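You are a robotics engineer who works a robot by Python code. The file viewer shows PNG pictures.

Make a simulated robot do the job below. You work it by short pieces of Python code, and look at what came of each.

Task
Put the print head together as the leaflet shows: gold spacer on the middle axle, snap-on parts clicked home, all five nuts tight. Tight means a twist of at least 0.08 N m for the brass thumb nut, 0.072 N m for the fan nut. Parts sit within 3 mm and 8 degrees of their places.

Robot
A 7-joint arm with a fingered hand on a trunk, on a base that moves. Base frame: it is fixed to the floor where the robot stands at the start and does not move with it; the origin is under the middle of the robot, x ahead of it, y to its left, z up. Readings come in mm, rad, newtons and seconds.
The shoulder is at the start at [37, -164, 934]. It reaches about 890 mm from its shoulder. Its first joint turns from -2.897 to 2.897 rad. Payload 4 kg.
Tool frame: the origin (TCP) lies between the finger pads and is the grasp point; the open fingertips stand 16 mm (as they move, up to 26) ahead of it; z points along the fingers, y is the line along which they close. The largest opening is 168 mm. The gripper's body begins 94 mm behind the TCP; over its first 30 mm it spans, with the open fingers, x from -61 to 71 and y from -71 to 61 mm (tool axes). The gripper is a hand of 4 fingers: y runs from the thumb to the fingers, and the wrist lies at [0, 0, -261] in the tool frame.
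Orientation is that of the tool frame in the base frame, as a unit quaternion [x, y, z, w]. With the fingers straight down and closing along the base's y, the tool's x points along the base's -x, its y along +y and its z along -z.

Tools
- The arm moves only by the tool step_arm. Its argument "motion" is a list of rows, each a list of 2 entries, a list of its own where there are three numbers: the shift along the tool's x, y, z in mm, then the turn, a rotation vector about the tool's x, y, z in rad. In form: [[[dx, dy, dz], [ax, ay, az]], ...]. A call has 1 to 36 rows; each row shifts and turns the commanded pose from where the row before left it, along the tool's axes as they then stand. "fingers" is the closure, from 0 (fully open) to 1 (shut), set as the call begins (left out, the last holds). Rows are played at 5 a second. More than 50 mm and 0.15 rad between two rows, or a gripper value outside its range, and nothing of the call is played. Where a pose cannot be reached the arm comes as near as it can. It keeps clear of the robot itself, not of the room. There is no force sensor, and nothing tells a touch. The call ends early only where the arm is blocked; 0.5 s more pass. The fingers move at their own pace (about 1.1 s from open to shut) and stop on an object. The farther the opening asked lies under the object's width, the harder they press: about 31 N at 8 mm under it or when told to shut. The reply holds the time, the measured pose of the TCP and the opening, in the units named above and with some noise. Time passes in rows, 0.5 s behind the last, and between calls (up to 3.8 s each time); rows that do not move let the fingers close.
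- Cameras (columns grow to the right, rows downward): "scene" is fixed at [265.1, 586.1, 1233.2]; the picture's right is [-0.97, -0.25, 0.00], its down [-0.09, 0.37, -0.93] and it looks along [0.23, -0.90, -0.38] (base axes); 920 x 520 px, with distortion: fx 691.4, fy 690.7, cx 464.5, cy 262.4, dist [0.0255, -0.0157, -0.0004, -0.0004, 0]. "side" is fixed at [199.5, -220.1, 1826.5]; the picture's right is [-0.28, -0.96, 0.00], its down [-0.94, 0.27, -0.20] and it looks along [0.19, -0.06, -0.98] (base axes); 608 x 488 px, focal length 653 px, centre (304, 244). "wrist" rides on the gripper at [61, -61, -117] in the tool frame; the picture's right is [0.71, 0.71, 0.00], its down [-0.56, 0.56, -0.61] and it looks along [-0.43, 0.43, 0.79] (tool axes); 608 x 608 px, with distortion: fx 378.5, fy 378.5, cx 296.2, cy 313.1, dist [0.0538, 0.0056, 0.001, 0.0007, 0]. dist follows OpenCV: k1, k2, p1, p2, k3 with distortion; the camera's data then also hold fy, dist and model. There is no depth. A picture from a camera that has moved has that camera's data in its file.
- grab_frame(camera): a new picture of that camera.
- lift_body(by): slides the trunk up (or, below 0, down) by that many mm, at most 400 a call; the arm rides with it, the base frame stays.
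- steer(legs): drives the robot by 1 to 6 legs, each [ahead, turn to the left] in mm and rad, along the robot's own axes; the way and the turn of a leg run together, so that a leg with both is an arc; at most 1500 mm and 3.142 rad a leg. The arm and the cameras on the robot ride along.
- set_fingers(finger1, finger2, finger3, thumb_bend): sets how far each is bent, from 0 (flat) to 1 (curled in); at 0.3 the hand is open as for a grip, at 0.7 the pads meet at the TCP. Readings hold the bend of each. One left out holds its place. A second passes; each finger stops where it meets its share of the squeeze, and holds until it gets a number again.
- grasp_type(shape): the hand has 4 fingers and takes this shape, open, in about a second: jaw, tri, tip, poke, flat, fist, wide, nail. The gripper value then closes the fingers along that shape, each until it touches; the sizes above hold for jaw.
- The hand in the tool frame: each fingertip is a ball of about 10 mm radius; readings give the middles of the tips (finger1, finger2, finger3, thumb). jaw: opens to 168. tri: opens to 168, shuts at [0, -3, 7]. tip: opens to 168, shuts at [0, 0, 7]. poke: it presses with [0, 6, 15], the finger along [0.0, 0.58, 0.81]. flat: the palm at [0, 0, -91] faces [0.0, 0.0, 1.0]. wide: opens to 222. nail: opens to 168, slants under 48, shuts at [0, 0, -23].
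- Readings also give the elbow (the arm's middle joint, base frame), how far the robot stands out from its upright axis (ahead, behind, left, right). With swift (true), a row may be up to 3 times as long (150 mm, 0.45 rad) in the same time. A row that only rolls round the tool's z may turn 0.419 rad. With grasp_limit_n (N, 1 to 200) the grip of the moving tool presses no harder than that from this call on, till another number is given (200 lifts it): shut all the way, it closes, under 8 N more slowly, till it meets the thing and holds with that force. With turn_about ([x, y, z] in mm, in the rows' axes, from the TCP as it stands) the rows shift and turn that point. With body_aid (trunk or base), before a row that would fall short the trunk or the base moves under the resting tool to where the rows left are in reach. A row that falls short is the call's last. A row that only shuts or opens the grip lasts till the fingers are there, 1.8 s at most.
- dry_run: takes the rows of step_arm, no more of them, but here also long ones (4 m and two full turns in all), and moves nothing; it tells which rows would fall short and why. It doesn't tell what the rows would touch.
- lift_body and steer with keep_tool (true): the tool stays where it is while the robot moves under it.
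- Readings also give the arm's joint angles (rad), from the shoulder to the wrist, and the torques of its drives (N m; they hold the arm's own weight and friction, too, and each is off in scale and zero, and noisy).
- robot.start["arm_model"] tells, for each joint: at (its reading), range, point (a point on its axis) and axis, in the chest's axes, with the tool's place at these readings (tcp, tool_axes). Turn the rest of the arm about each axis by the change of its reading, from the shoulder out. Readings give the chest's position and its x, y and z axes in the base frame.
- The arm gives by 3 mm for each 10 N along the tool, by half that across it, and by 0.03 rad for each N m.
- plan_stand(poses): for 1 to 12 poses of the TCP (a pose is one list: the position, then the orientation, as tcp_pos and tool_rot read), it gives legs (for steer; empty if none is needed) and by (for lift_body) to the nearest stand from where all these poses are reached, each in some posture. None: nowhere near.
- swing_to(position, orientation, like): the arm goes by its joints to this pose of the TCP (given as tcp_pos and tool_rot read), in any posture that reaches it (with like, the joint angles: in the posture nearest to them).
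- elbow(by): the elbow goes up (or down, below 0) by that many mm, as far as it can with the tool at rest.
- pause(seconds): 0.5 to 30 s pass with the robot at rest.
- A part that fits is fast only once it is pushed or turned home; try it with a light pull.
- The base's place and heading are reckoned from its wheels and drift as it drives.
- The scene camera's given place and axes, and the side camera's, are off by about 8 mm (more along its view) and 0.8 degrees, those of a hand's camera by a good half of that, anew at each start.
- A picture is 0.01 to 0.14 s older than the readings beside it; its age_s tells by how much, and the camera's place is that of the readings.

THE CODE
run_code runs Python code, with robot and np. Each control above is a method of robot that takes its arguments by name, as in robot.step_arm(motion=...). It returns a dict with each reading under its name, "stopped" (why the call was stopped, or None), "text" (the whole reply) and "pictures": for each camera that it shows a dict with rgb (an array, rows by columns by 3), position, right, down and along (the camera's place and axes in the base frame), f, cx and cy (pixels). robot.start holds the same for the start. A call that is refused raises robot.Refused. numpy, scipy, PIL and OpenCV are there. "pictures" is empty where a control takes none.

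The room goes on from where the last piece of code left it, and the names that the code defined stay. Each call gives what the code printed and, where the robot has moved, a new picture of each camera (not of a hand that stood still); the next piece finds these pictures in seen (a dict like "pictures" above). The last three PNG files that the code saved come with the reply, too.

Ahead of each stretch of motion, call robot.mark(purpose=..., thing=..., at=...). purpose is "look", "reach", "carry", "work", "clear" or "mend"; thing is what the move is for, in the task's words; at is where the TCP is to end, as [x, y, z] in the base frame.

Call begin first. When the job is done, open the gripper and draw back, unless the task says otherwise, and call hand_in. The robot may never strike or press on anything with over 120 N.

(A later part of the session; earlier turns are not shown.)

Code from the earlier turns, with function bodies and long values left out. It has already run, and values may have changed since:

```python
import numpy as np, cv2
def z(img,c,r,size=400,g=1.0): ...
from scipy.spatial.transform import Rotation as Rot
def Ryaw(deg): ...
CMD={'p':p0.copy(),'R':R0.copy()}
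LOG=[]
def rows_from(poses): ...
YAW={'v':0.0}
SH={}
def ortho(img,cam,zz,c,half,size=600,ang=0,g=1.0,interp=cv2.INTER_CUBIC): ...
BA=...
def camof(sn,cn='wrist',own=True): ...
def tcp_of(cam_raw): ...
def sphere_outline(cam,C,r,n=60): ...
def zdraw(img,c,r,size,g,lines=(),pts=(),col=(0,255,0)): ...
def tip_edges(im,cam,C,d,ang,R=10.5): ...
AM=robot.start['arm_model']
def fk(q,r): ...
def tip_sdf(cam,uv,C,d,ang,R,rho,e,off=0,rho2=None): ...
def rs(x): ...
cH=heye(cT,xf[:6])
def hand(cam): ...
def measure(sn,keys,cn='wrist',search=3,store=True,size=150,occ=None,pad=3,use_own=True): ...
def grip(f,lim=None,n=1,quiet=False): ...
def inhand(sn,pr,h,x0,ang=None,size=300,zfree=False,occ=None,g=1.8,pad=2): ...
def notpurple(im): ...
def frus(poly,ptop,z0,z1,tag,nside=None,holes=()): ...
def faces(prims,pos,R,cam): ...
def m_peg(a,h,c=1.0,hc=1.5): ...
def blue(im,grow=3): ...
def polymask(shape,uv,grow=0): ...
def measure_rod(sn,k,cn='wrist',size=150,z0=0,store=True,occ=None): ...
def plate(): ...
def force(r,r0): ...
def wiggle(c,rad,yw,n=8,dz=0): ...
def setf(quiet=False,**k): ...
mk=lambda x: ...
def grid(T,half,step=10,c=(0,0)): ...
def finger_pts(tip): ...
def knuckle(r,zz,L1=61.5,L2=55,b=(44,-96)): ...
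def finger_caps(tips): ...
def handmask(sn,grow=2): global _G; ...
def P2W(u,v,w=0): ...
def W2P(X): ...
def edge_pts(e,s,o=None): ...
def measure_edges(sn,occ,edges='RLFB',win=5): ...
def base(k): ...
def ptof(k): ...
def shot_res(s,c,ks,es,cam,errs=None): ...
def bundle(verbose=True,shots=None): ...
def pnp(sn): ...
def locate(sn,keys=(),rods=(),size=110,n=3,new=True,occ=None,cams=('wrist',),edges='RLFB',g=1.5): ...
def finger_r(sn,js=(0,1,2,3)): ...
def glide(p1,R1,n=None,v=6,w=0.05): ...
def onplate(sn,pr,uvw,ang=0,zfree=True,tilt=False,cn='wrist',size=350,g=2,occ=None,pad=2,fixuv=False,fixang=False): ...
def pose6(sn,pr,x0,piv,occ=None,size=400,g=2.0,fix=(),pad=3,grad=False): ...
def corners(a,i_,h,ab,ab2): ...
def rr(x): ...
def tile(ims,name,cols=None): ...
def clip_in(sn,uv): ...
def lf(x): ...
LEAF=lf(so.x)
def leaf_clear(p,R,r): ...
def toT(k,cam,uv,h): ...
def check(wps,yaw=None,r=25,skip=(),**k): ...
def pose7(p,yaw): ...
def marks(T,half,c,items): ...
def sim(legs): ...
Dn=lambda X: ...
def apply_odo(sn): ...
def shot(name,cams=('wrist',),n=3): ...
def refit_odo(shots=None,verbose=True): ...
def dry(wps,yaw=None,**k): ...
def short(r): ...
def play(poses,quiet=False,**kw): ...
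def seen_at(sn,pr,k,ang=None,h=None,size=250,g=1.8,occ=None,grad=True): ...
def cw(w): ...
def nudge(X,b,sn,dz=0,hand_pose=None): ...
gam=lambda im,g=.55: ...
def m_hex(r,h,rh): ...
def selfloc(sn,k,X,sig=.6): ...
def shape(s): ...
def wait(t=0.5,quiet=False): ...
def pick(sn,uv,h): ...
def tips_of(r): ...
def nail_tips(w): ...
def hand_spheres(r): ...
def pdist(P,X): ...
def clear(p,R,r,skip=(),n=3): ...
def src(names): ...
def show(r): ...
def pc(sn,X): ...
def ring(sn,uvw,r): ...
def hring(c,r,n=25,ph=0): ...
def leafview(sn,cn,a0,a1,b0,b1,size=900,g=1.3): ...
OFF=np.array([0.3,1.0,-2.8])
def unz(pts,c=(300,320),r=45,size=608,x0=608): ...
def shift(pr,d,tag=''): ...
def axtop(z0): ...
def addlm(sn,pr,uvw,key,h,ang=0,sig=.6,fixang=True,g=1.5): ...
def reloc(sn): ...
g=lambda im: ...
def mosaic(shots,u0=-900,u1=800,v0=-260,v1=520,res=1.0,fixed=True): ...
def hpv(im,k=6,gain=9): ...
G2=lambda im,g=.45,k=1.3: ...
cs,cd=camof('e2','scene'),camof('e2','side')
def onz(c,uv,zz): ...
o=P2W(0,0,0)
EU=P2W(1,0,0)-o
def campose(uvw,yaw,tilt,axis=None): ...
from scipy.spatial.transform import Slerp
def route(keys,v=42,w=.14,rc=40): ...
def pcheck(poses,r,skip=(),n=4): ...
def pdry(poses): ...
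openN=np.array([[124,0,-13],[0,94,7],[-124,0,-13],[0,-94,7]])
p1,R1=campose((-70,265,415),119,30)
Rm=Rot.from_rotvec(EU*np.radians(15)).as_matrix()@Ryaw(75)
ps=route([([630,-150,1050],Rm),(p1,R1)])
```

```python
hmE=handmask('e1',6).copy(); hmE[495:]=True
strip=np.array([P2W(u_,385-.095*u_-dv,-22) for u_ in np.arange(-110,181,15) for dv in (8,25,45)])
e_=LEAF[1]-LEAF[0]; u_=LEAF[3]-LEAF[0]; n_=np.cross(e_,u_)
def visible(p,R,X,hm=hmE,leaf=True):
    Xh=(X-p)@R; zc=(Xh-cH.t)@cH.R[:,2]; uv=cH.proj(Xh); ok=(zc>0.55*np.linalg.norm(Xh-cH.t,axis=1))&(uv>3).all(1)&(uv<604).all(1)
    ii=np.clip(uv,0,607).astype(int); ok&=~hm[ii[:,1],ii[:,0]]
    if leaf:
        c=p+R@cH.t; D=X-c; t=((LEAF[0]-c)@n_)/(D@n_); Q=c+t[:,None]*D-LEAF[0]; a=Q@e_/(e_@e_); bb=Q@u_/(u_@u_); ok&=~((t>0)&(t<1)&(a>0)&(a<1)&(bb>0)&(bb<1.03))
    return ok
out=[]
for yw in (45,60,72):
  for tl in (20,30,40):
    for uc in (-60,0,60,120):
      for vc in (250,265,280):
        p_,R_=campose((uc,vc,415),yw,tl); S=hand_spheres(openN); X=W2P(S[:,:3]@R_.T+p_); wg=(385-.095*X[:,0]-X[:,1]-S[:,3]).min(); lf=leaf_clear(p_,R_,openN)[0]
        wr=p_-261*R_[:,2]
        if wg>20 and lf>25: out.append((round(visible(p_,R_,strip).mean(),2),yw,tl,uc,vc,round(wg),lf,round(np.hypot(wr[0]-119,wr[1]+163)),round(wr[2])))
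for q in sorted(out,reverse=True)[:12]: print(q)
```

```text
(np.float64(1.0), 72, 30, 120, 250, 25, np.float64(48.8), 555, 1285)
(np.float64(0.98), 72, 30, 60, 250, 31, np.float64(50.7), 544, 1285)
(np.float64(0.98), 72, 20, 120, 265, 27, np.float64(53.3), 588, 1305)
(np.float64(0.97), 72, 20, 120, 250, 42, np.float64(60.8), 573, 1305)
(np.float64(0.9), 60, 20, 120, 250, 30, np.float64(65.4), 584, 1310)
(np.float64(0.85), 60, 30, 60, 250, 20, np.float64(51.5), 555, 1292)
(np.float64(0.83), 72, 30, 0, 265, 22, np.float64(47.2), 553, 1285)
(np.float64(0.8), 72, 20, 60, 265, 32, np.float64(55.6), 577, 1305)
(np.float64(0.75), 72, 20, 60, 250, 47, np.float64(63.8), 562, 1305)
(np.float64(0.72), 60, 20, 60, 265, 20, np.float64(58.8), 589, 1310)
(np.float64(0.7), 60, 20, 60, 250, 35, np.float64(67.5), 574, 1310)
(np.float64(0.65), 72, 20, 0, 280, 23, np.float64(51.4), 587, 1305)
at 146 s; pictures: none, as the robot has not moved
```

```python
p1,R1=campose((105,248,415),60,22); print(p1,visible(p1,R1,strip).reshape(-1,3).T.astype(int))
Rm=Rot.from_rotvec(EU*np.radians(10)).as_matrix()@Ryaw(40)
ps=route([([600,-200,1045],Rm),(p1,R1)]); c=pcheck(ps,openN); t=pdry(ps); print(len(ps),c,t)
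if c[0][0]>22 and 'every row' in t:
    robot.mark(purpose='look',thing='grey spacer',at=[float(v) for v in p1])
    r=play(ps); YAW['v']=60; print(r['joint angles'])
    s=shot('e3',('wrist',),6)
    tile([cv2.resize(G2(s['wrist']['f32'],.8),None,fx=2,fy=2,interpolation=cv2.INTER_CUBIC)],'a.png')
```

```text
[ 726.8  -447.84 1064.64] [[1 1 1 1 1 1 1 1 1 1 1 1 1 1 1 1 1 0 0 0]
 [1 1 1 1 1 1 1 1 1 1 1 1 1 1 1 1 1 1 0 0]
 [1 1 1 1 1 1 1 1 1 1 1 1 1 1 1 1 1 1 0 0]]
16 [(29.9, 'wall'), (54.0, 'leaflet'), (179.8, 'blower'), (191.0, 'block')] every row is in reach
t 149.5 stopped None tcp [ 727.  -450.2 1063.2] d [ 0.2 -2.4 -1.4] w 167.4 bend [0.05, 0.3, 0.05, 0.29] 
   tips [[123.8, -0.2, -11.7], [-0.5, 93.1, 6.7], [-123.8, -0.1, -12.8], [-0.5, -94.0, 5.5]] tq [1.38, 0.13, -14.56, -6.4, 0.13, -0.69, -0.05]
[0.279, -0.682, 0.52, 0.885, 0.009, 1.354, -2.908]
at 149 s; pictures: scene, wrist, side, a.png
```

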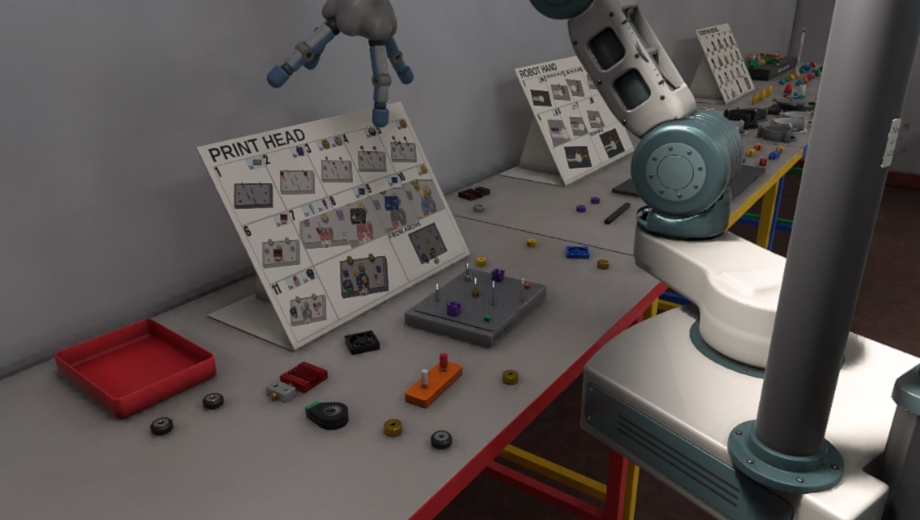

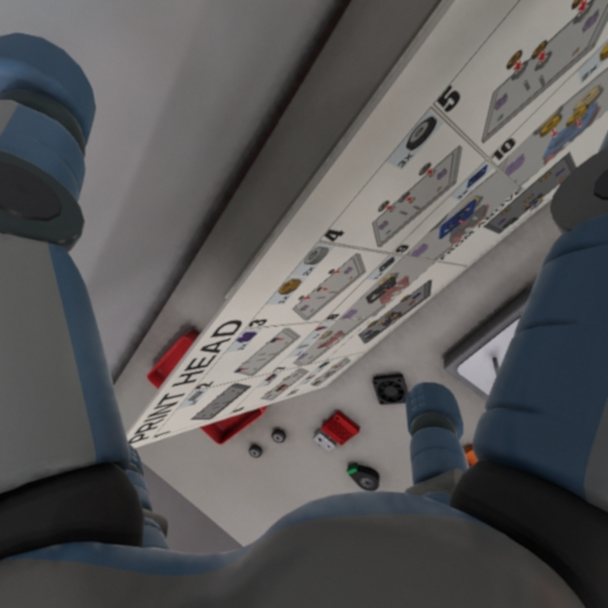

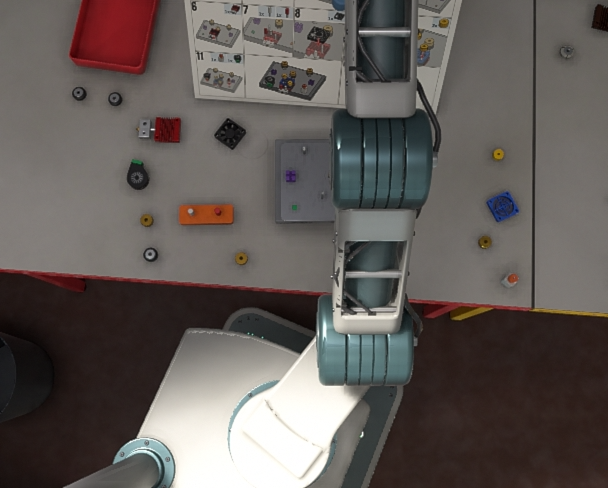

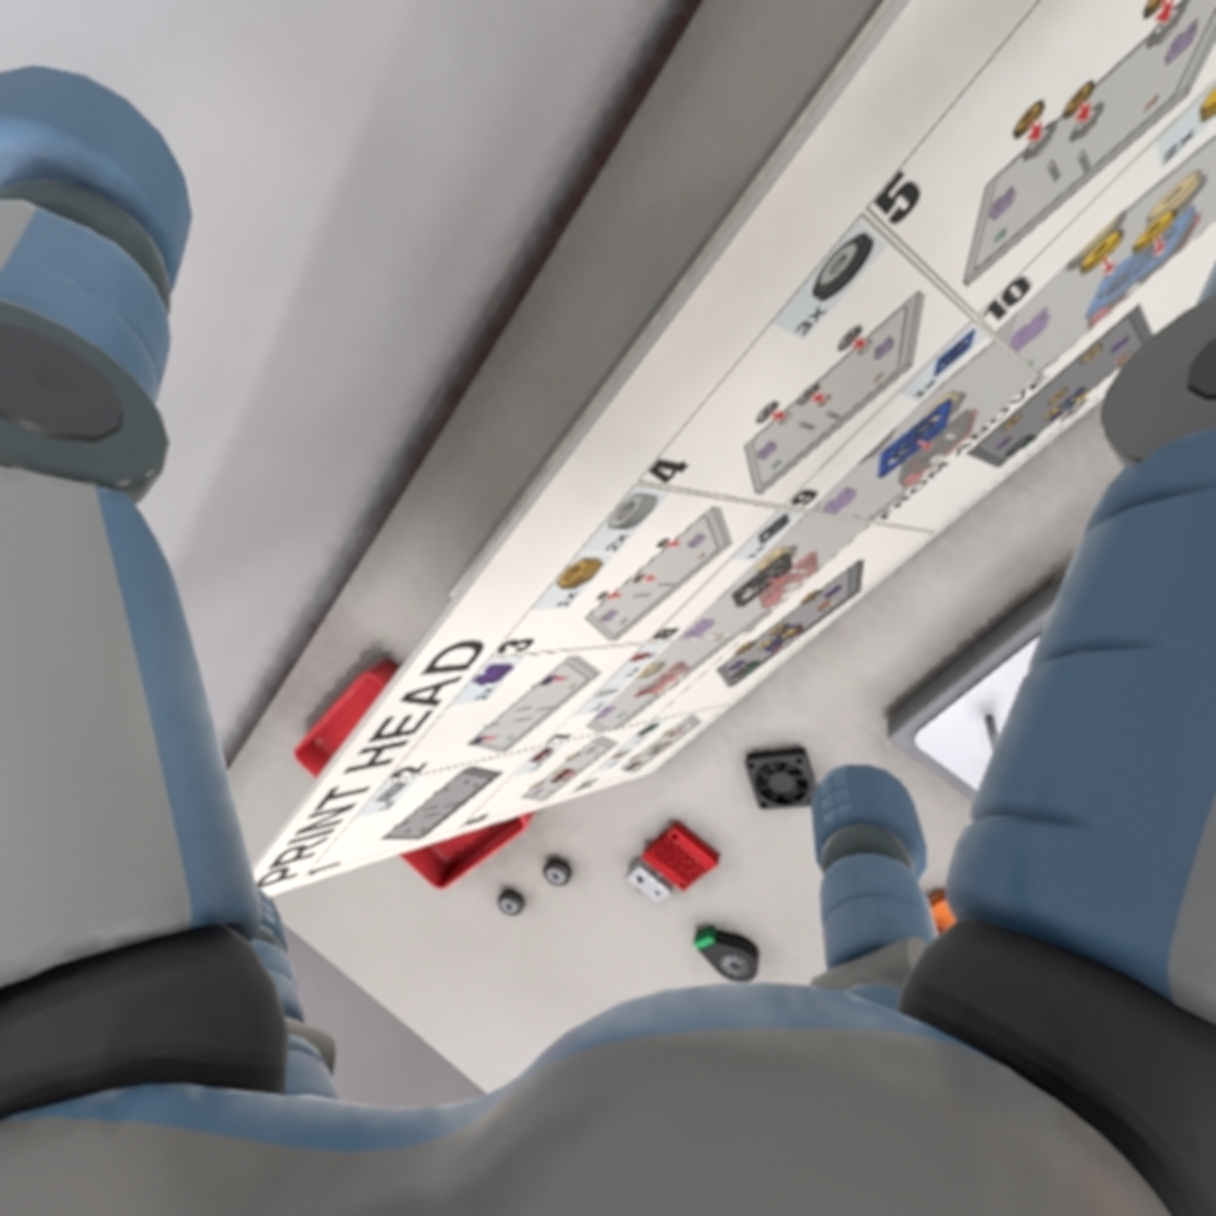

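```python
c3=camof('e3')
def onleaf(c,uv): d=c.ray(np.array(uv,float)); return c.t+d*((LEAF[0]-c.t)@n_)/(d@n_)
print('wedge top left',W2P(onleaf(c3,(227,297))))
print('wedge base',W2P(onz(cs,(256.5,296),BA['zt']+2)),'foot back-left',W2P(onz(cs,(208,316),BA['zt']+2)))
M,bs=mosaic([(k,'wrist') for k in ('b1','b3','b4','b5','e3','e1','c6','c7','c12','c13')]+[('start','side'),('e2','scene')],u0=-720,u1=420,v0=50,v1=450,res=.62)
tile([M],'a.png')
tile([z(SH['e2']['scene'],(255,310),55,700,1.7),z(SH['b4']['wrist'],(540,190),90,700,1.7)],'b.png')
```

```text
wedge top left [-22.85 284.27 241.68]
wedge base [-133.34  325.72  -22.53] foot back-left [-219.77  337.55  -22.53]
at 149 s; pictures: a.png, b.png
```

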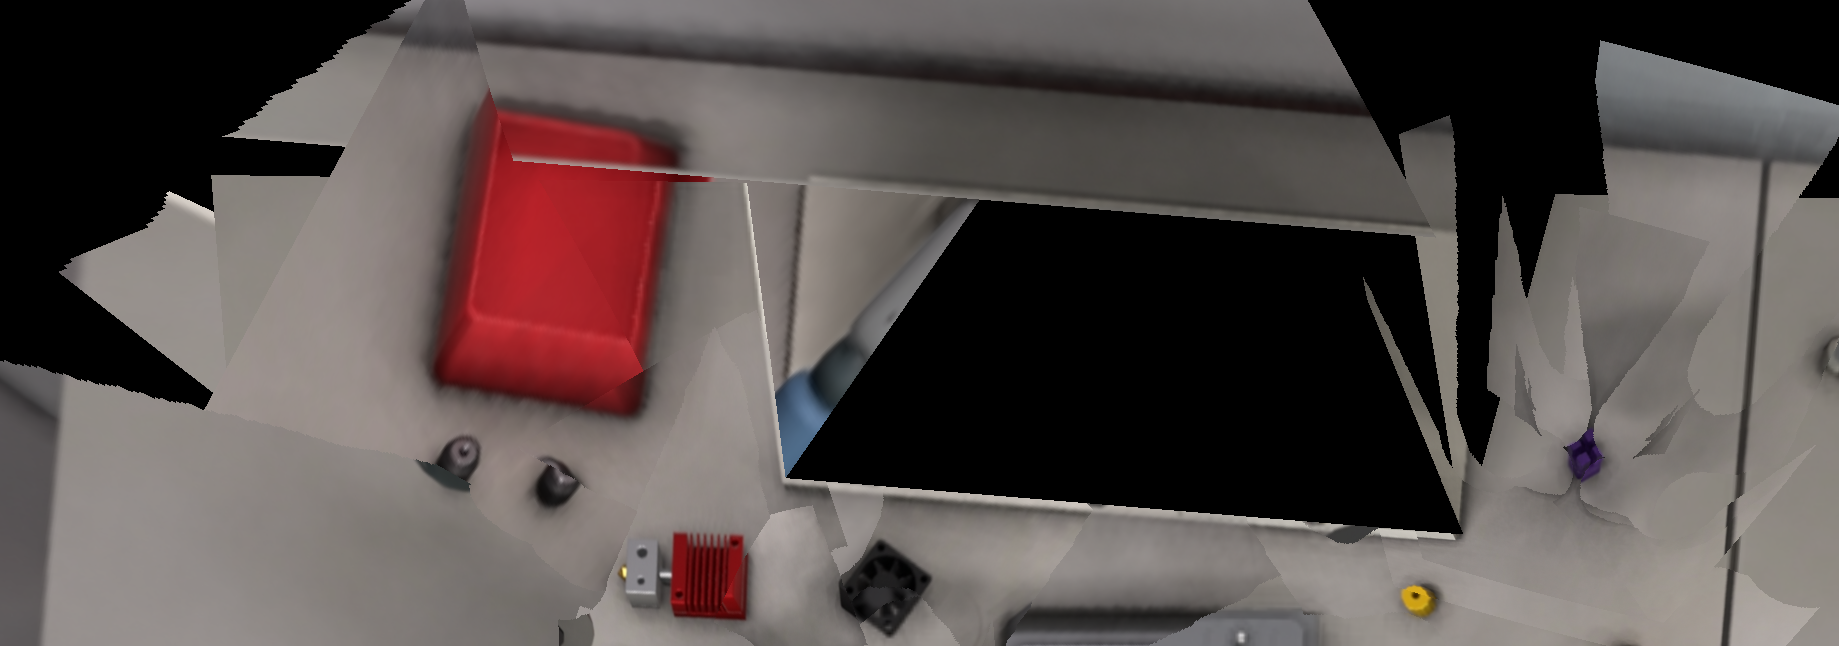

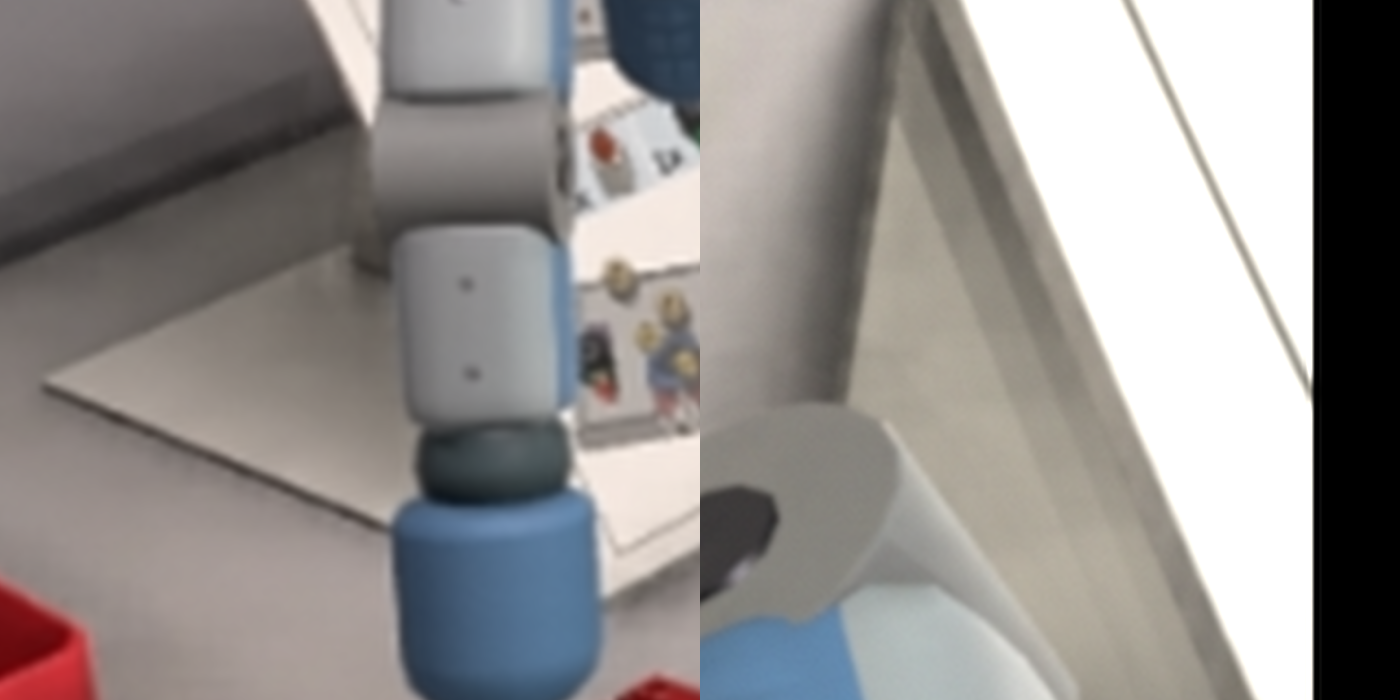

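```python
def footpts(u0,u1): return np.array([P2W(a,133-.083*a+dv,-18) for a in np.arange(u0,u1+1,15) for dv in (20,40,70,100,130,160)])
FR=footpts(95,170)
out=[]
for yw in (15,29,45):
  for tl in (10,20,30):
    for uc in (340,370,400):
      for vc in (210,230,250):
       for wc in (150,190):
        p_,R_=campose((uc,vc,wc),yw,tl); S=hand_spheres(openN); X=W2P(S[:,:3]@R_.T+p_); wg=(385-.095*X[:,0]-X[:,1]-S[:,3]).min(); lf=leaf_clear(p_,R_,openN)[0]; tg=(X[:,2]+24.5-S[:,3]).min()
        wr=p_-261*R_[:,2]; rr_=np.hypot(wr[0]-119,wr[1]+163)
        if wg>20 and lf>20 and tg>25 and rr_<690: out.append((round(float(visible(p_,R_,FR).mean()),2),yw,tl,uc,vc,wc,round(wg),float(lf),round(tg),round(rr_),round(wr[2])))
for q in sorted(out,reverse=True)[:12]: print(q)
```

```text
(0.97, 45, 20, 400, 210, 190, 31, 40.0, 53, 678, 1092)
(0.97, 45, 10, 370, 210, 150, 51, 30.2, 26, 680, 1063)
(0.58, 29, 20, 370, 210, 150, 25, 24.0, 27, 678, 1060)
at 149 s; pictures: none, as the robot has not moved
```

```python
p1,R1=campose((392,212,180),45,17); print(p1,visible(p1,R1,FR).mean())
Rm=Rot.from_rotvec(EU*np.radians(18)).as_matrix()@Ryaw(48)
ps=route([(P2W(255,190,270),Rm),(P2W(315,205,180),R1),(p1,R1)],v=40); c=pcheck(ps,openN); t=pdry(ps); print(len(ps),c,t)
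if c[0][0]>20 and 'every row' in t:
    robot.mark(purpose='look',thing='grey spacer',at=[float(v) for v in p1])
    r=play(ps); YAW['v']=45; print(r['joint angles'])
    s=shot('e4',('wrist',),6)
    tile([cv2.resize(G2(s['wrist']['f32'],.7),None,fx=2,fy=2,interpolation=cv2.INTER_CUBIC)],'a.png')
```

```text
[ 625.57 -708.29  835.99] 0.9722222222222222
14 [(-11.4, 'leaflet'), (30.8, 'wall'), (97.6, 'yn2'), (108.7, 'yn1')] would fall short: row 5, 6 (row 5: the arm can't take that pose from this posture; short by 18.0 mm and 0.017 rad; another posture of the arm reaches the last pose; with body_aid the robot looks for a place from which the rows are in reach)
at 149 s; pictures: scene, wrist, side
```

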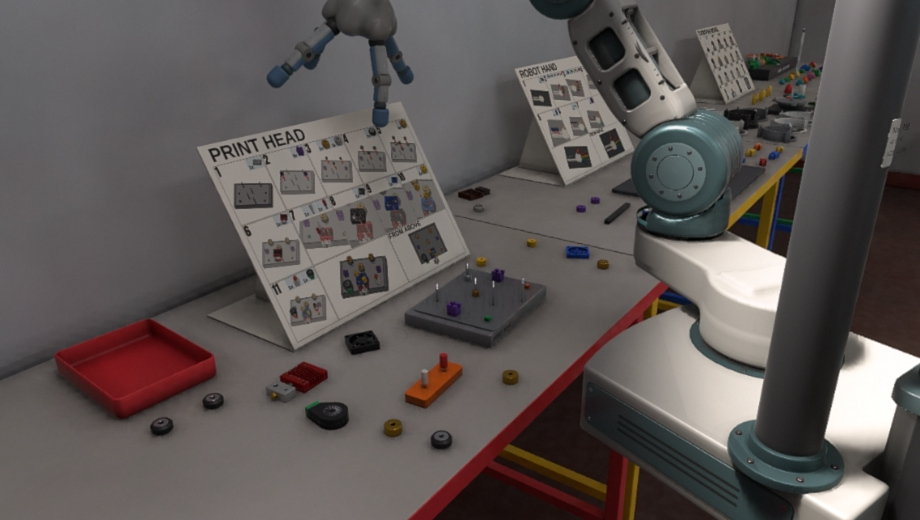

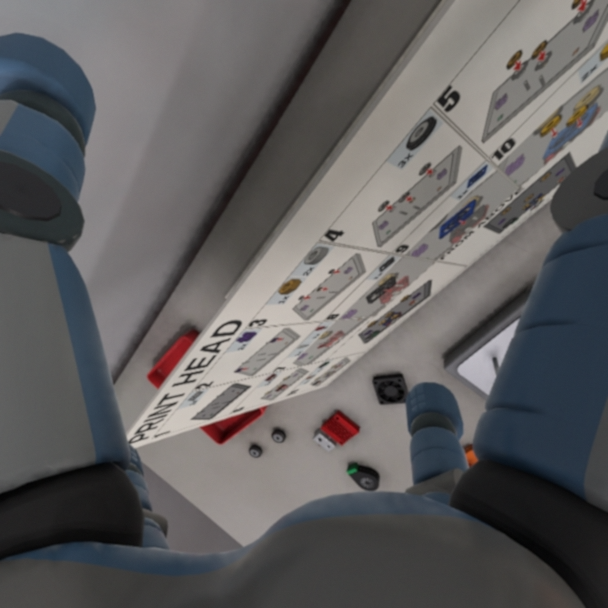

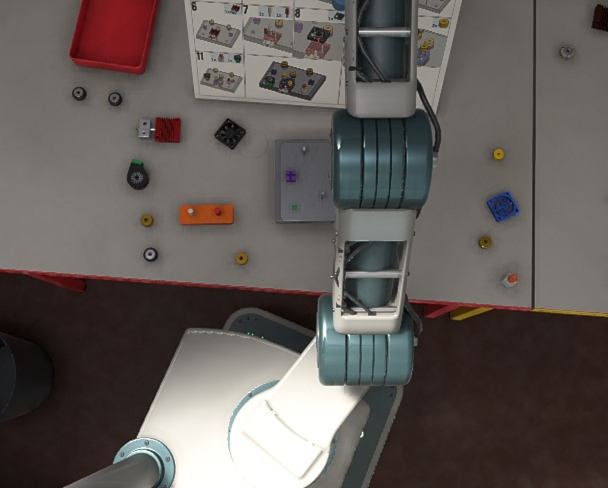

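```python
ps=route([(P2W(150,140,255),Rm),(P2W(315,130,170),R1),(p1,R1)],v=42); c=pcheck(ps,openN); t=pdry(ps); print(len(ps),c,t)
if c[0][0]>20 and 'every row' in t:
    robot.mark(purpose='look',thing='grey spacer',at=[float(v) for v in p1])
    r=play(ps); YAW['v']=45; print(r['joint angles'])
    s=shot('e4',('wrist',),6)
    tile([cv2.resize(G2(s['wrist']['f32'],.7),None,fx=2,fy=2,interpolation=cv2.INTER_CUBIC)],'a.png')
```

```text
14 [(-3.5, 'leaflet'), (33.1, 'wall'), (93.1, 'yn2'), (108.6, 'yn1')] every row is in reach
at 149 s; pictures: scene, wrist, side
```

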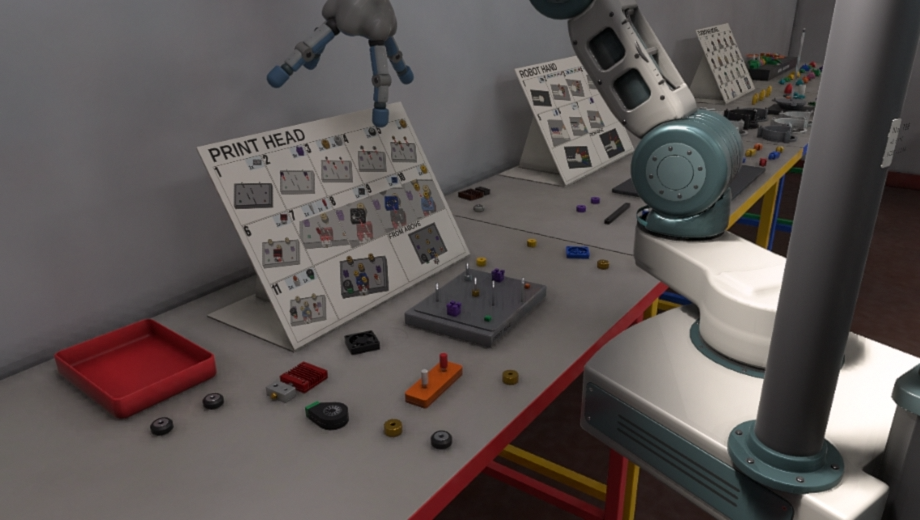

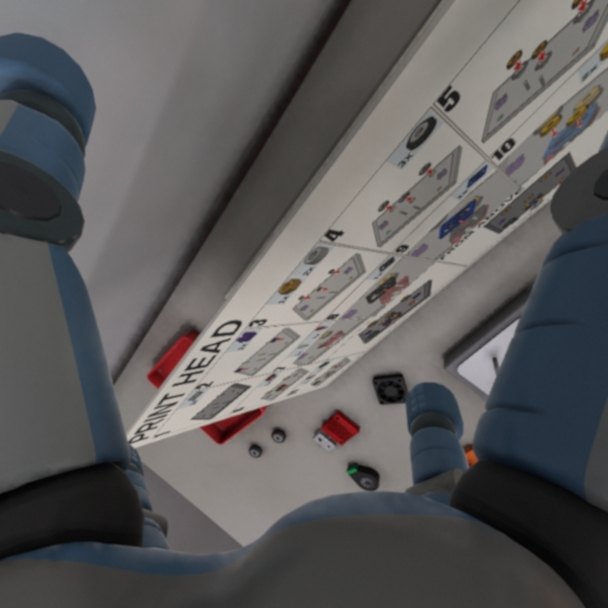

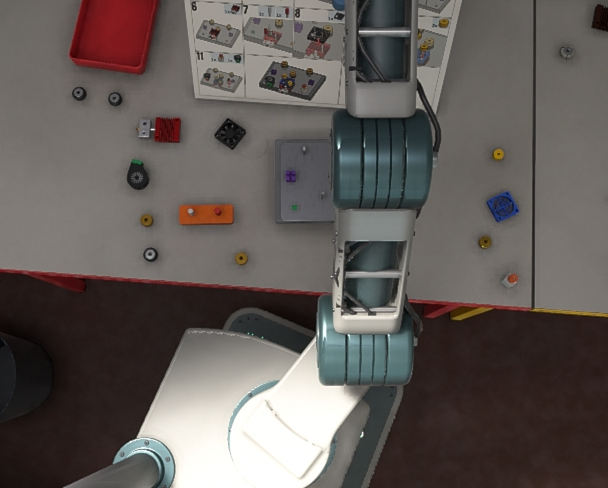

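```python
best=None
for k1,k2 in (((150,110,280),(330,110,210)),((170,130,290),(335,130,240)),((180,100,270),(330,110,170))):
    ps=route([(P2W(*k1),Rm),(P2W(*k2),R1),(p1,R1)],v=42); c=pcheck(ps,openN); print(len(ps),c)
    if c[0][0]>22:
        t=pdry(ps); print(t)
        if 'every row' in t: best=ps; break
if best:
    robot.mark(purpose='look',thing='grey spacer',at=[float(v) for v in p1])
    r=play(best); YAW['v']=45; print(r['joint angles'])
    s=shot('e4',('wrist',),6)
    tile([cv2.resize(G2(s['wrist']['f32'],.7),None,fx=2,fy=2,interpolation=cv2.INTER_CUBIC)],'a.png')
```

```text
16 [(1.8, 'leaflet'), (33.6, 'wall'), (94.5, 'yn2'), (108.7, 'yn1')]
16 [(3.8, 'leaflet'), (33.0, 'wall'), (97.3, 'yn2'), (108.7, 'yn1')]
15 [(3.2, 'leaflet'), (33.5, 'wall'), (88.9, 'yn2'), (108.7, 'yn1')]
at 149 s; pictures: none, as the robot has not moved
```

```python
print(W2P(CMD['p']))
for q in ps: print(W2P(q[0]).round(),leaf_clear(q[0],q[1],openN))
```

```text
[ 30.36 250.3  291.63]
[ 42. 239. 290.] (np.float64(68.2), [-125.0, 0.0, -16.0, 12.0])
[ 66. 215. 287.] (np.float64(67.8), [0.0, -96.0, 5.0, 12.0])
[ 95. 186. 282.] (np.float64(56.9), [0.0, -96.0, 5.0, 12.0])
[124. 156. 278.] (np.float64(56.5), [0.0, -96.0, 5.0, 12.0])
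[153. 127. 274.] (np.float64(66.8), [0.0, -96.0, 5.0, 12.0])
[184. 107. 264.] (np.float64(79.6), [0.0, -96.0, 5.0, 12.0])
[218. 103. 245.] (np.float64(91.6), [0.0, -96.0, 5.0, 12.0])
[253. 105. 222.] (np.float64(94.0), [-125.0, 0.0, -16.0, 12.0])
[287. 107. 198.] (np.float64(77.0), [-125.0, 0.0, -16.0, 12.0])
[315. 114. 174.] (np.float64(57.7), [-125.0, 0.0, -16.0, 12.0])
[325. 134. 148.] (np.float64(31.7), [-125.0, 0.0, -16.0, 12.0])
[320. 163. 120.] (np.float64(4.0), [-125.0, 0.0, -16.0, 12.0])
[314. 193.  91.] (np.float64(20.8), [-106.0, 0.0, -39.0, 11.0])
[310. 213.  72.] (np.float64(30.5), [-92.0, 0.0, -58.0, 13.0])
[308. 223.  63.] (np.float64(38.2), [-86.0, 0.0, -63.0, 13.0])
at 149 s; pictures: none, as the robot has not moved
```

```python
p1,R1=campose((414,210,180),45,17); print(W2P(p1),visible(p1,R1,FR).mean())
ps=route([(P2W(170,110,275),Rm),(P2W(360,115,170),R1),(p1,R1)],v=44); c=pcheck(ps,openN); print(len(ps),c)
if c[0][0]>22:
    t=pdry(ps); print(t)
    if 'every row' in t:
        robot.mark(purpose='look',thing='grey spacer',at=[float(v) for v in p1])
        r=play(ps); YAW['v']=45; print(r['joint angles'])
        s=shot('e4',('wrist',),6)
        tile([cv2.resize(G2(s['wrist']['f32'],.7),None,fx=2,fy=2,interpolation=cv2.INTER_CUBIC)],'a.png')
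```

```text
[330.5  221.45  62.99] 0.9166666666666666
15 [(29.5, 'leaflet'), (33.6, 'wall'), (86.9, 'yn2'), (125.4, 'yn1')]
every row is in reach
t 153.1 stopped None tcp [ 615.5 -732.1  834.2] d [-2.2 -3.2 -1.8] w 167.4 bend [0.05, 0.3, 0.05, 0.29] 
   tips [[123.8, -0.2, -11.7], [-0.5, 93.1, 6.7], [-123.8, -0.1, -12.8], [-0.5, -94.0, 5.5]] tq [0.76, -0.22, -18.7, -6.53, -0.01, -0.6, -0.06]
[0.496, -0.3, 1.094, 0.663, -0.377, 1.105, -2.876]
at 153 s; pictures: scene, wrist, side, a.png
```

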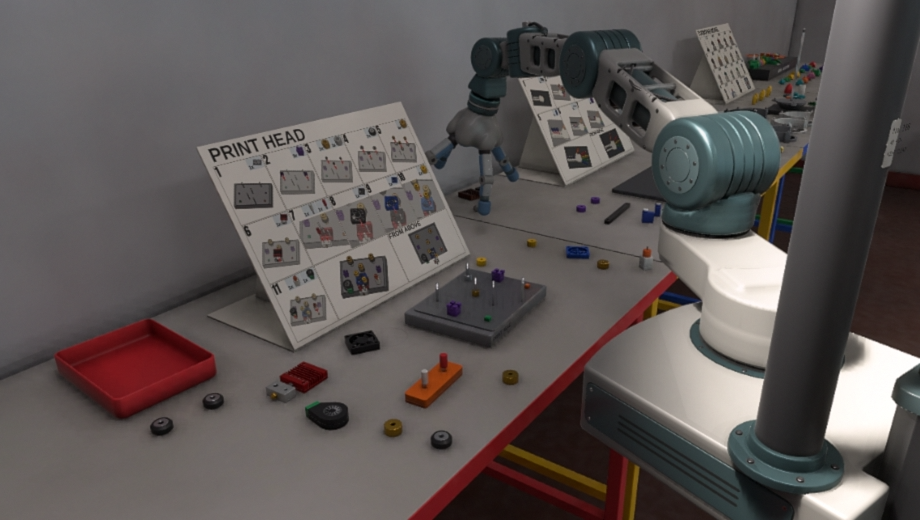

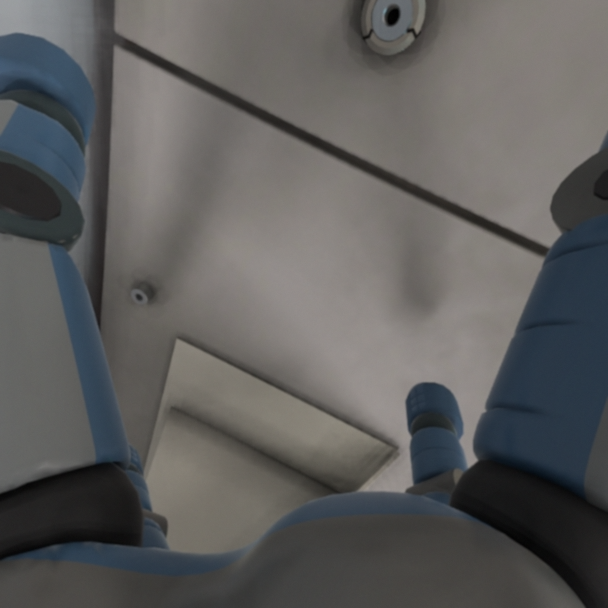

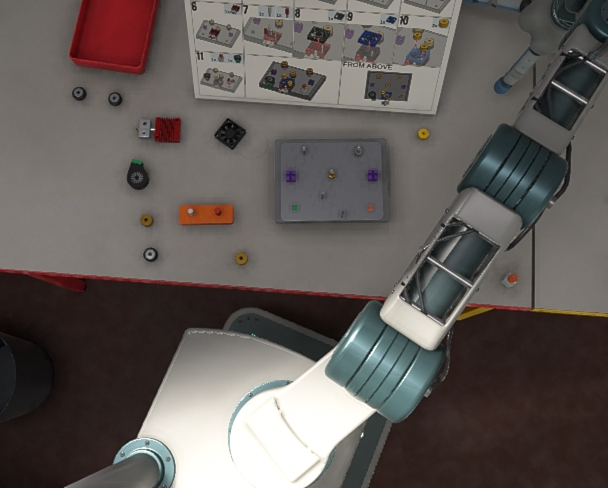

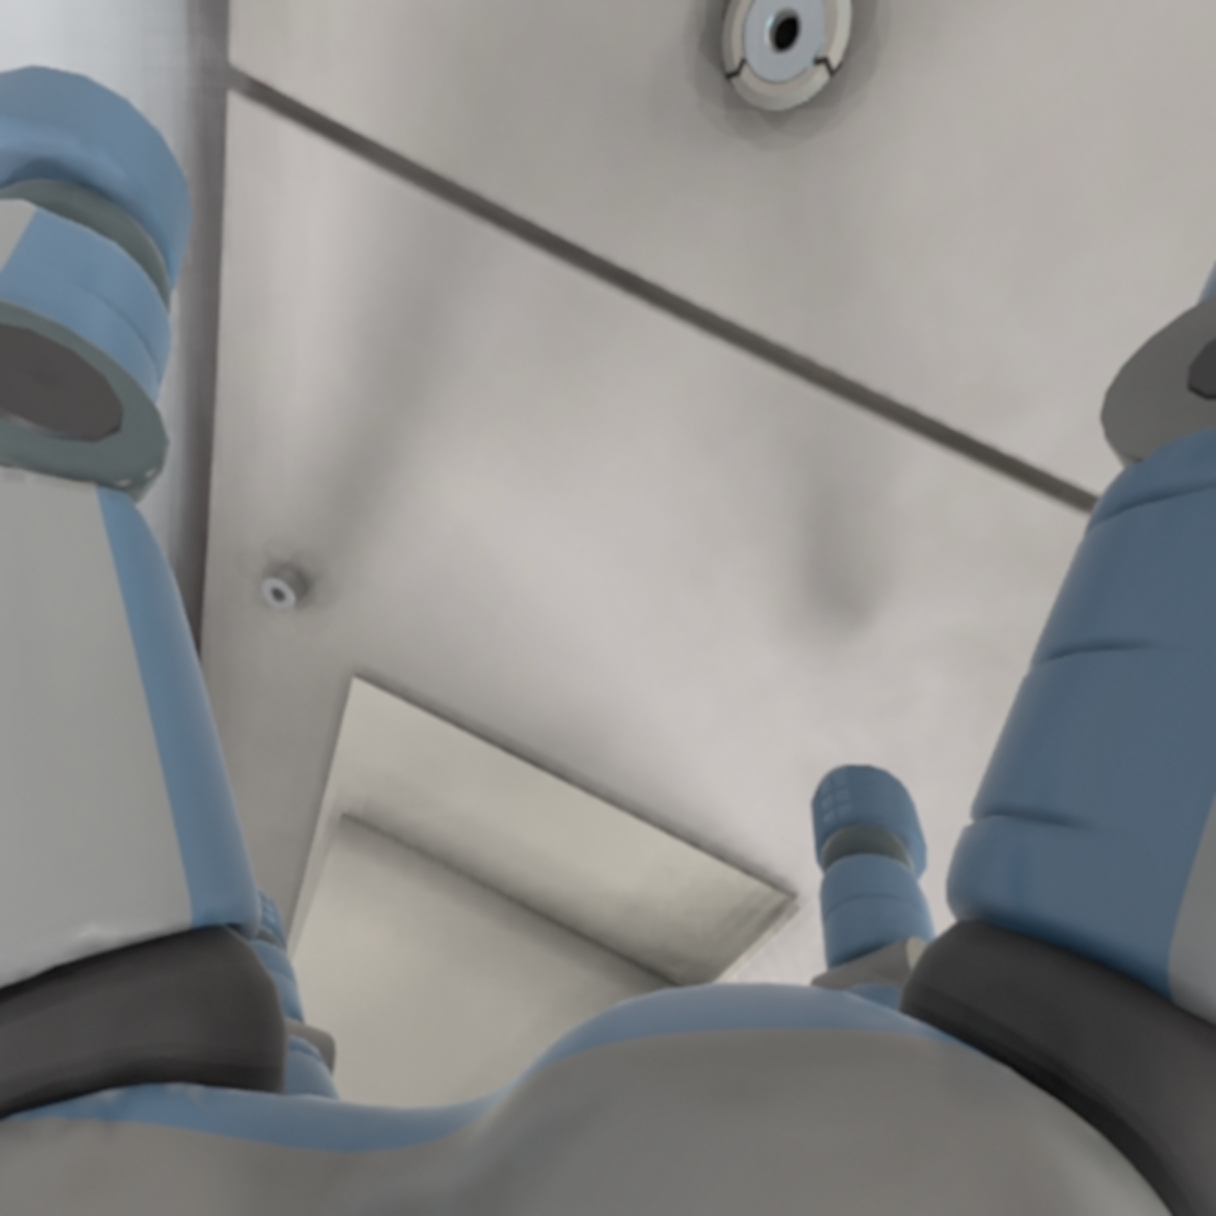

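```python
c4=camof('e4')
X=onz(c4,(139.3,296.5),BA['zt']+8.5); print(X,W2P(X),np.hypot(X[0]-119,X[1]+163))
print('back edge',[W2P(onz(c4,uv,BA['zt'])).round(1) for uv in ((114.5,35),(110,150),(105,260),(100.5,325))])
print('foot corners',[W2P(onz(c4,uv,BA['zt']+2)).round(1) for uv in ((177,338.5),(398,448),(171,407))])
print('seam',[W2P(onz(c4,uv,BA['zt'])).round(1) for uv in ((116,38),(545,250))],'old wheel',W2P(onz(c4,(392,16),BA['zt']+10)))
print(type(BA['X']) if 'X' in BA else BA.keys())
tile([z(SH['e4']['wrist'],(130,290),60,600,2.2),z(SH['e4']['wrist'],(110,60),60,600,2.2),ortho(SH['e4']['wrist'],c4,BA['zt'],P2W(290,290)[:2],130,600,ang=-15.7,g=1.8)],'a.png')
tile([G2(SH['e3']['wrist']['f32'][:400,80:400],.6),G2(SH['b3']['wrist']['f32'],.7),G2(SH['b1']['wrist']['f32'],.7)],'b.png')
```

```text
[ 753.41 -662.99  756.97] [230.24 334.23 -16.03] 807.7510686084584
back edge [array([378.3, 356.2, -24.5]), array([321.7, 361.1, -24.5]), array([242. , 367.3, -24.5]), array([175.7, 373.1, -24.5])]
foot corners [array([198.7, 305.3, -22.5]), array([185.7, 116.9, -22.5]), array([113.7, 302.5, -22.5])]
seam [array([377.3, 355.4, -24.5]), array([358.6, 121.2, -24.5])] old wheel [421.42 228.9  -14.53]
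dict_keys(['he', 'scene', 'side', 'zt', 'zp', 'h', 'xy', 'd', 'P', 'err', 'sd', 'pl', 'uv', 'e'])
at 153 s; pictures: a.png, b.png
```

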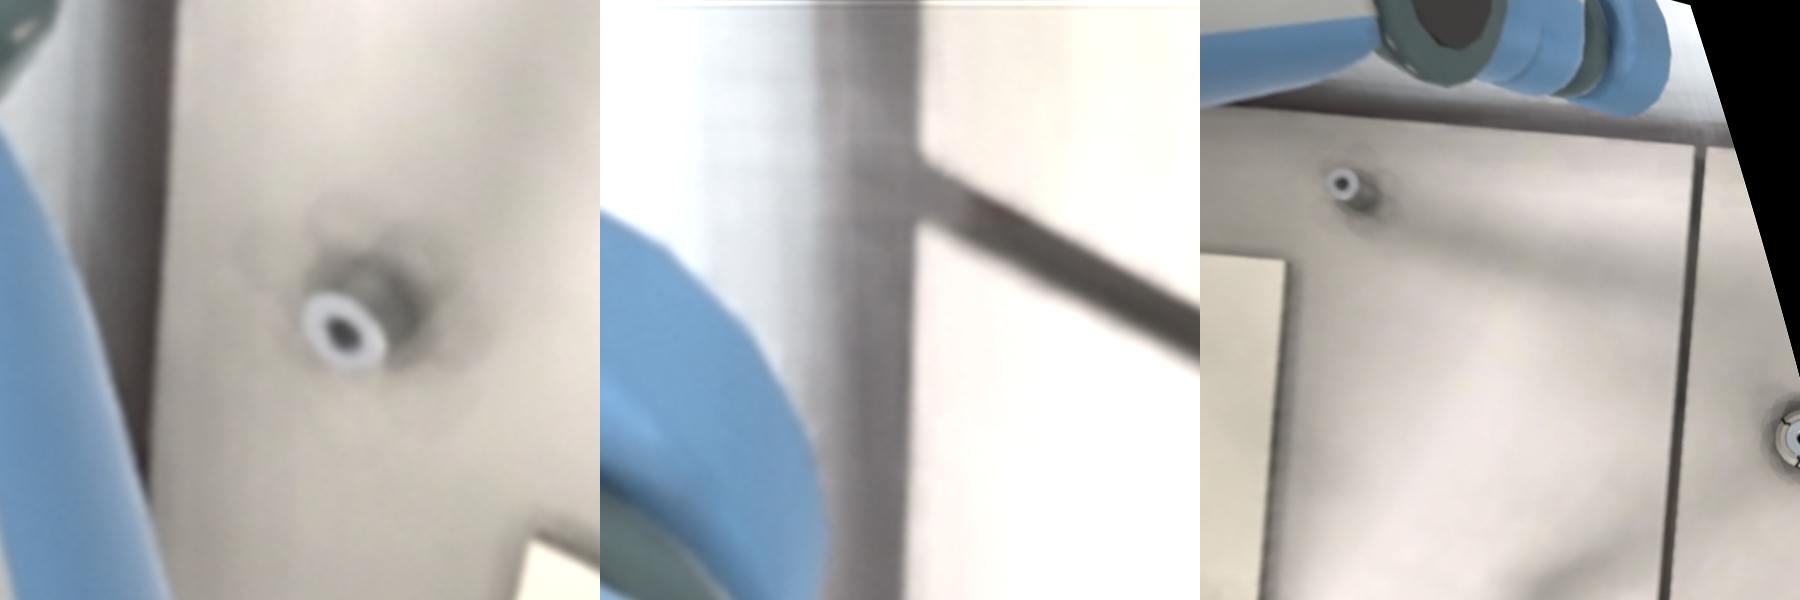

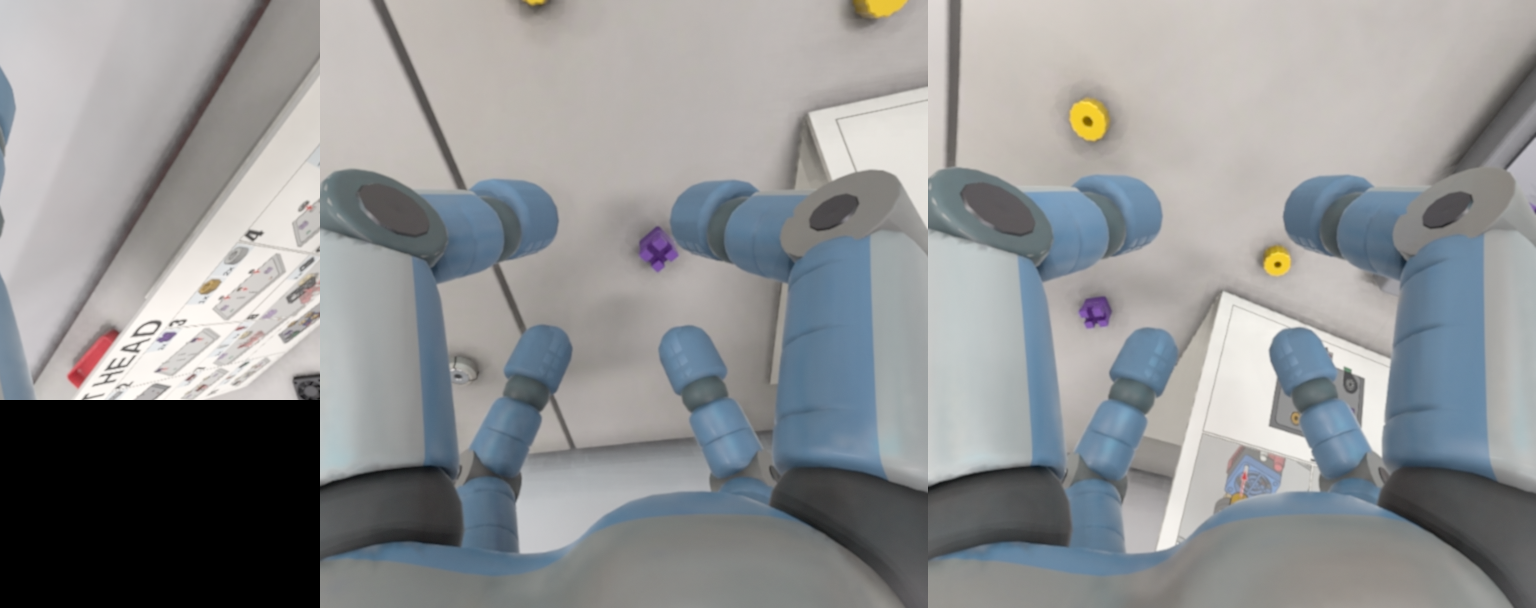

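```python
c1=camof('e1')
tile([z(SH['e1']['wrist'],(145,415),45,600,2.0),z(SH['e1']['wrist'],(465,300),60,600,3.0),z(SH['e3']['wrist'],(280,100),100,600,2.5)],'a.png')
tile([cv2.resize(G2(SH['start']['scene']['f32'] if 'f32' in SH['start']['scene'] else SH['start']['scene']['rgb'].astype(float),.7)[0:200,620:900],None,fx=4,fy=4,interpolation=cv2.INTER_CUBIC)],'b.png')
for uv in ((430,301),(470,299),(510,297)): print('skirt low',W2P(onz(c1,uv,0)))
print('table left end',[W2P(onz(c1,uv,BA['zt'])).round() for uv in ((125,398),(404,382))])
```

```text
skirt low [-1187.62  -393.68  -773.  ]
skirt low [-1201.2   -527.72  -773.  ]
skirt low [-1214.45  -658.61  -773.  ]
table left end [array([-685.,  223.,  -25.]), array([-714., -136.,  -25.])]
at 153 s; pictures: a.png, b.png
```

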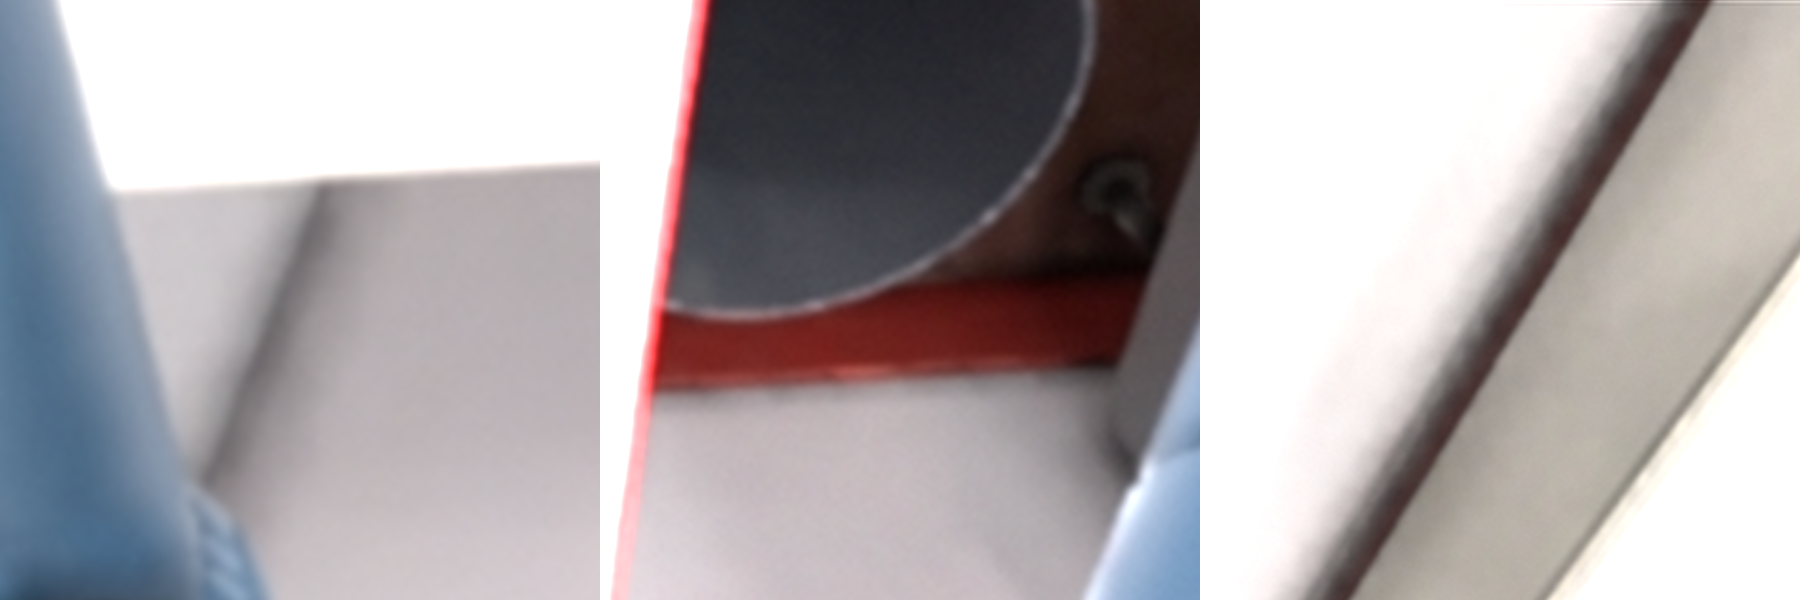

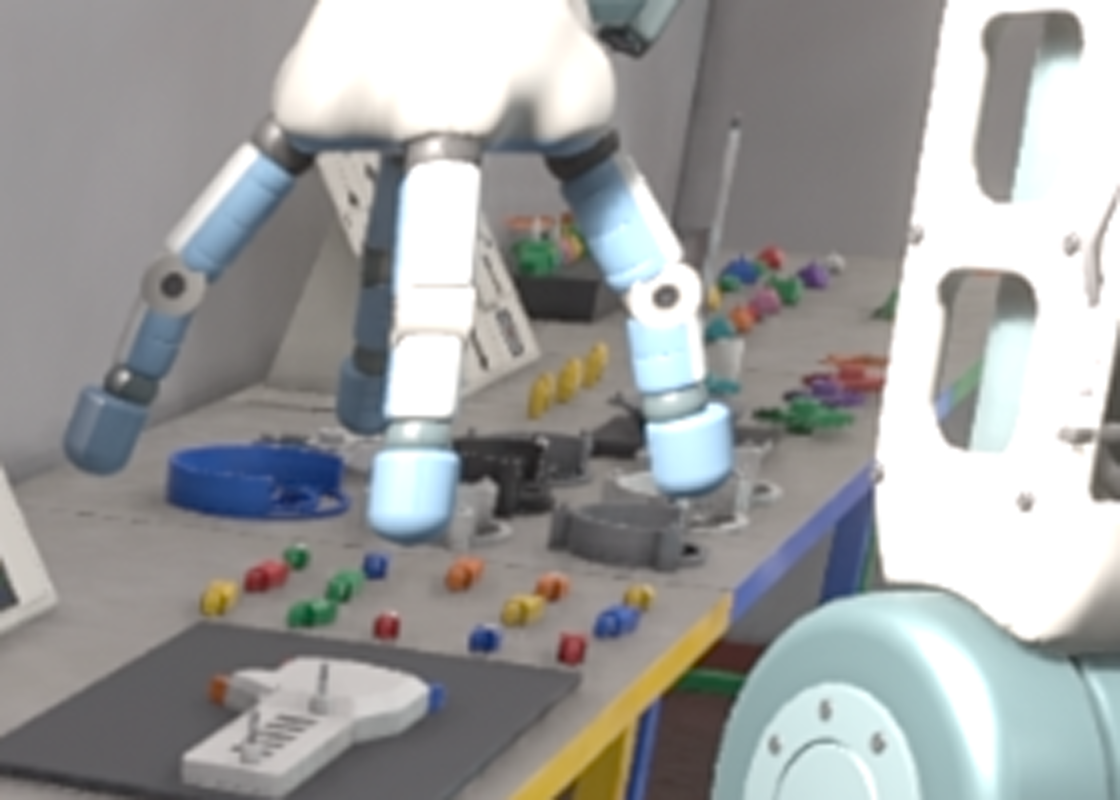

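```python
def toTab(X):
    "s along the bench, t behind its back edge"
    q=W2P(X); a=np.radians(4.8); ds,dv=q[0]-242,q[1]-367.3; return np.array([ds*np.cos(a)-dv*np.sin(a),ds*np.sin(a)+dv*np.cos(a),q[2]+24.53])
sL=np.mean([toTab(onz(c1,uv,0))[0] for uv in ((470,299),(510,297))])-15; print('left wall s',sL)
def ats(c,uv,s_):
    d=c.ray(np.array(uv,float)); a,b_=toTab(c.t),toTab(c.t+d); return a+(b_-a)*(s_-a[0])/(b_[0]-a[0])
for uv in ((148.7,398),(131.5,442)): print('left corner',ats(c1,uv,sL))
c0=camof('start','scene'); sR=toTab(onz(c0,(800,161),100))[0]; print('right wall s',sR,toTab(onz(c0,(800,168),0)))
for uv in ((798,0),(789.5,55)): print('right corner',ats(c0,uv,sR))
print('bench back edge in scene',[toTab(onz(c0,uv,BA['zt'])).round() for uv in ((0,379),(180,304),(462,188),(516,166))])
```

```text
left wall s -1379.370310150085
left corner [-1379.37    22.54  -396.77]
left corner [-1379.37    22.    -254.29]
right wall s 3734.0856527595383 [3958.83 -166.12 -748.47]
right corner [3734.09  -17.14  298.68]
right corner [3734.09  -23.44  -13.39]
bench back edge in scene [array([-714.,    5.,   -0.]), array([-454.,    6.,   -0.]), array([306.,   2.,  -0.]), array([552.,  -1.,  -0.])]
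at 153 s; pictures: none, as the robot has not moved
```

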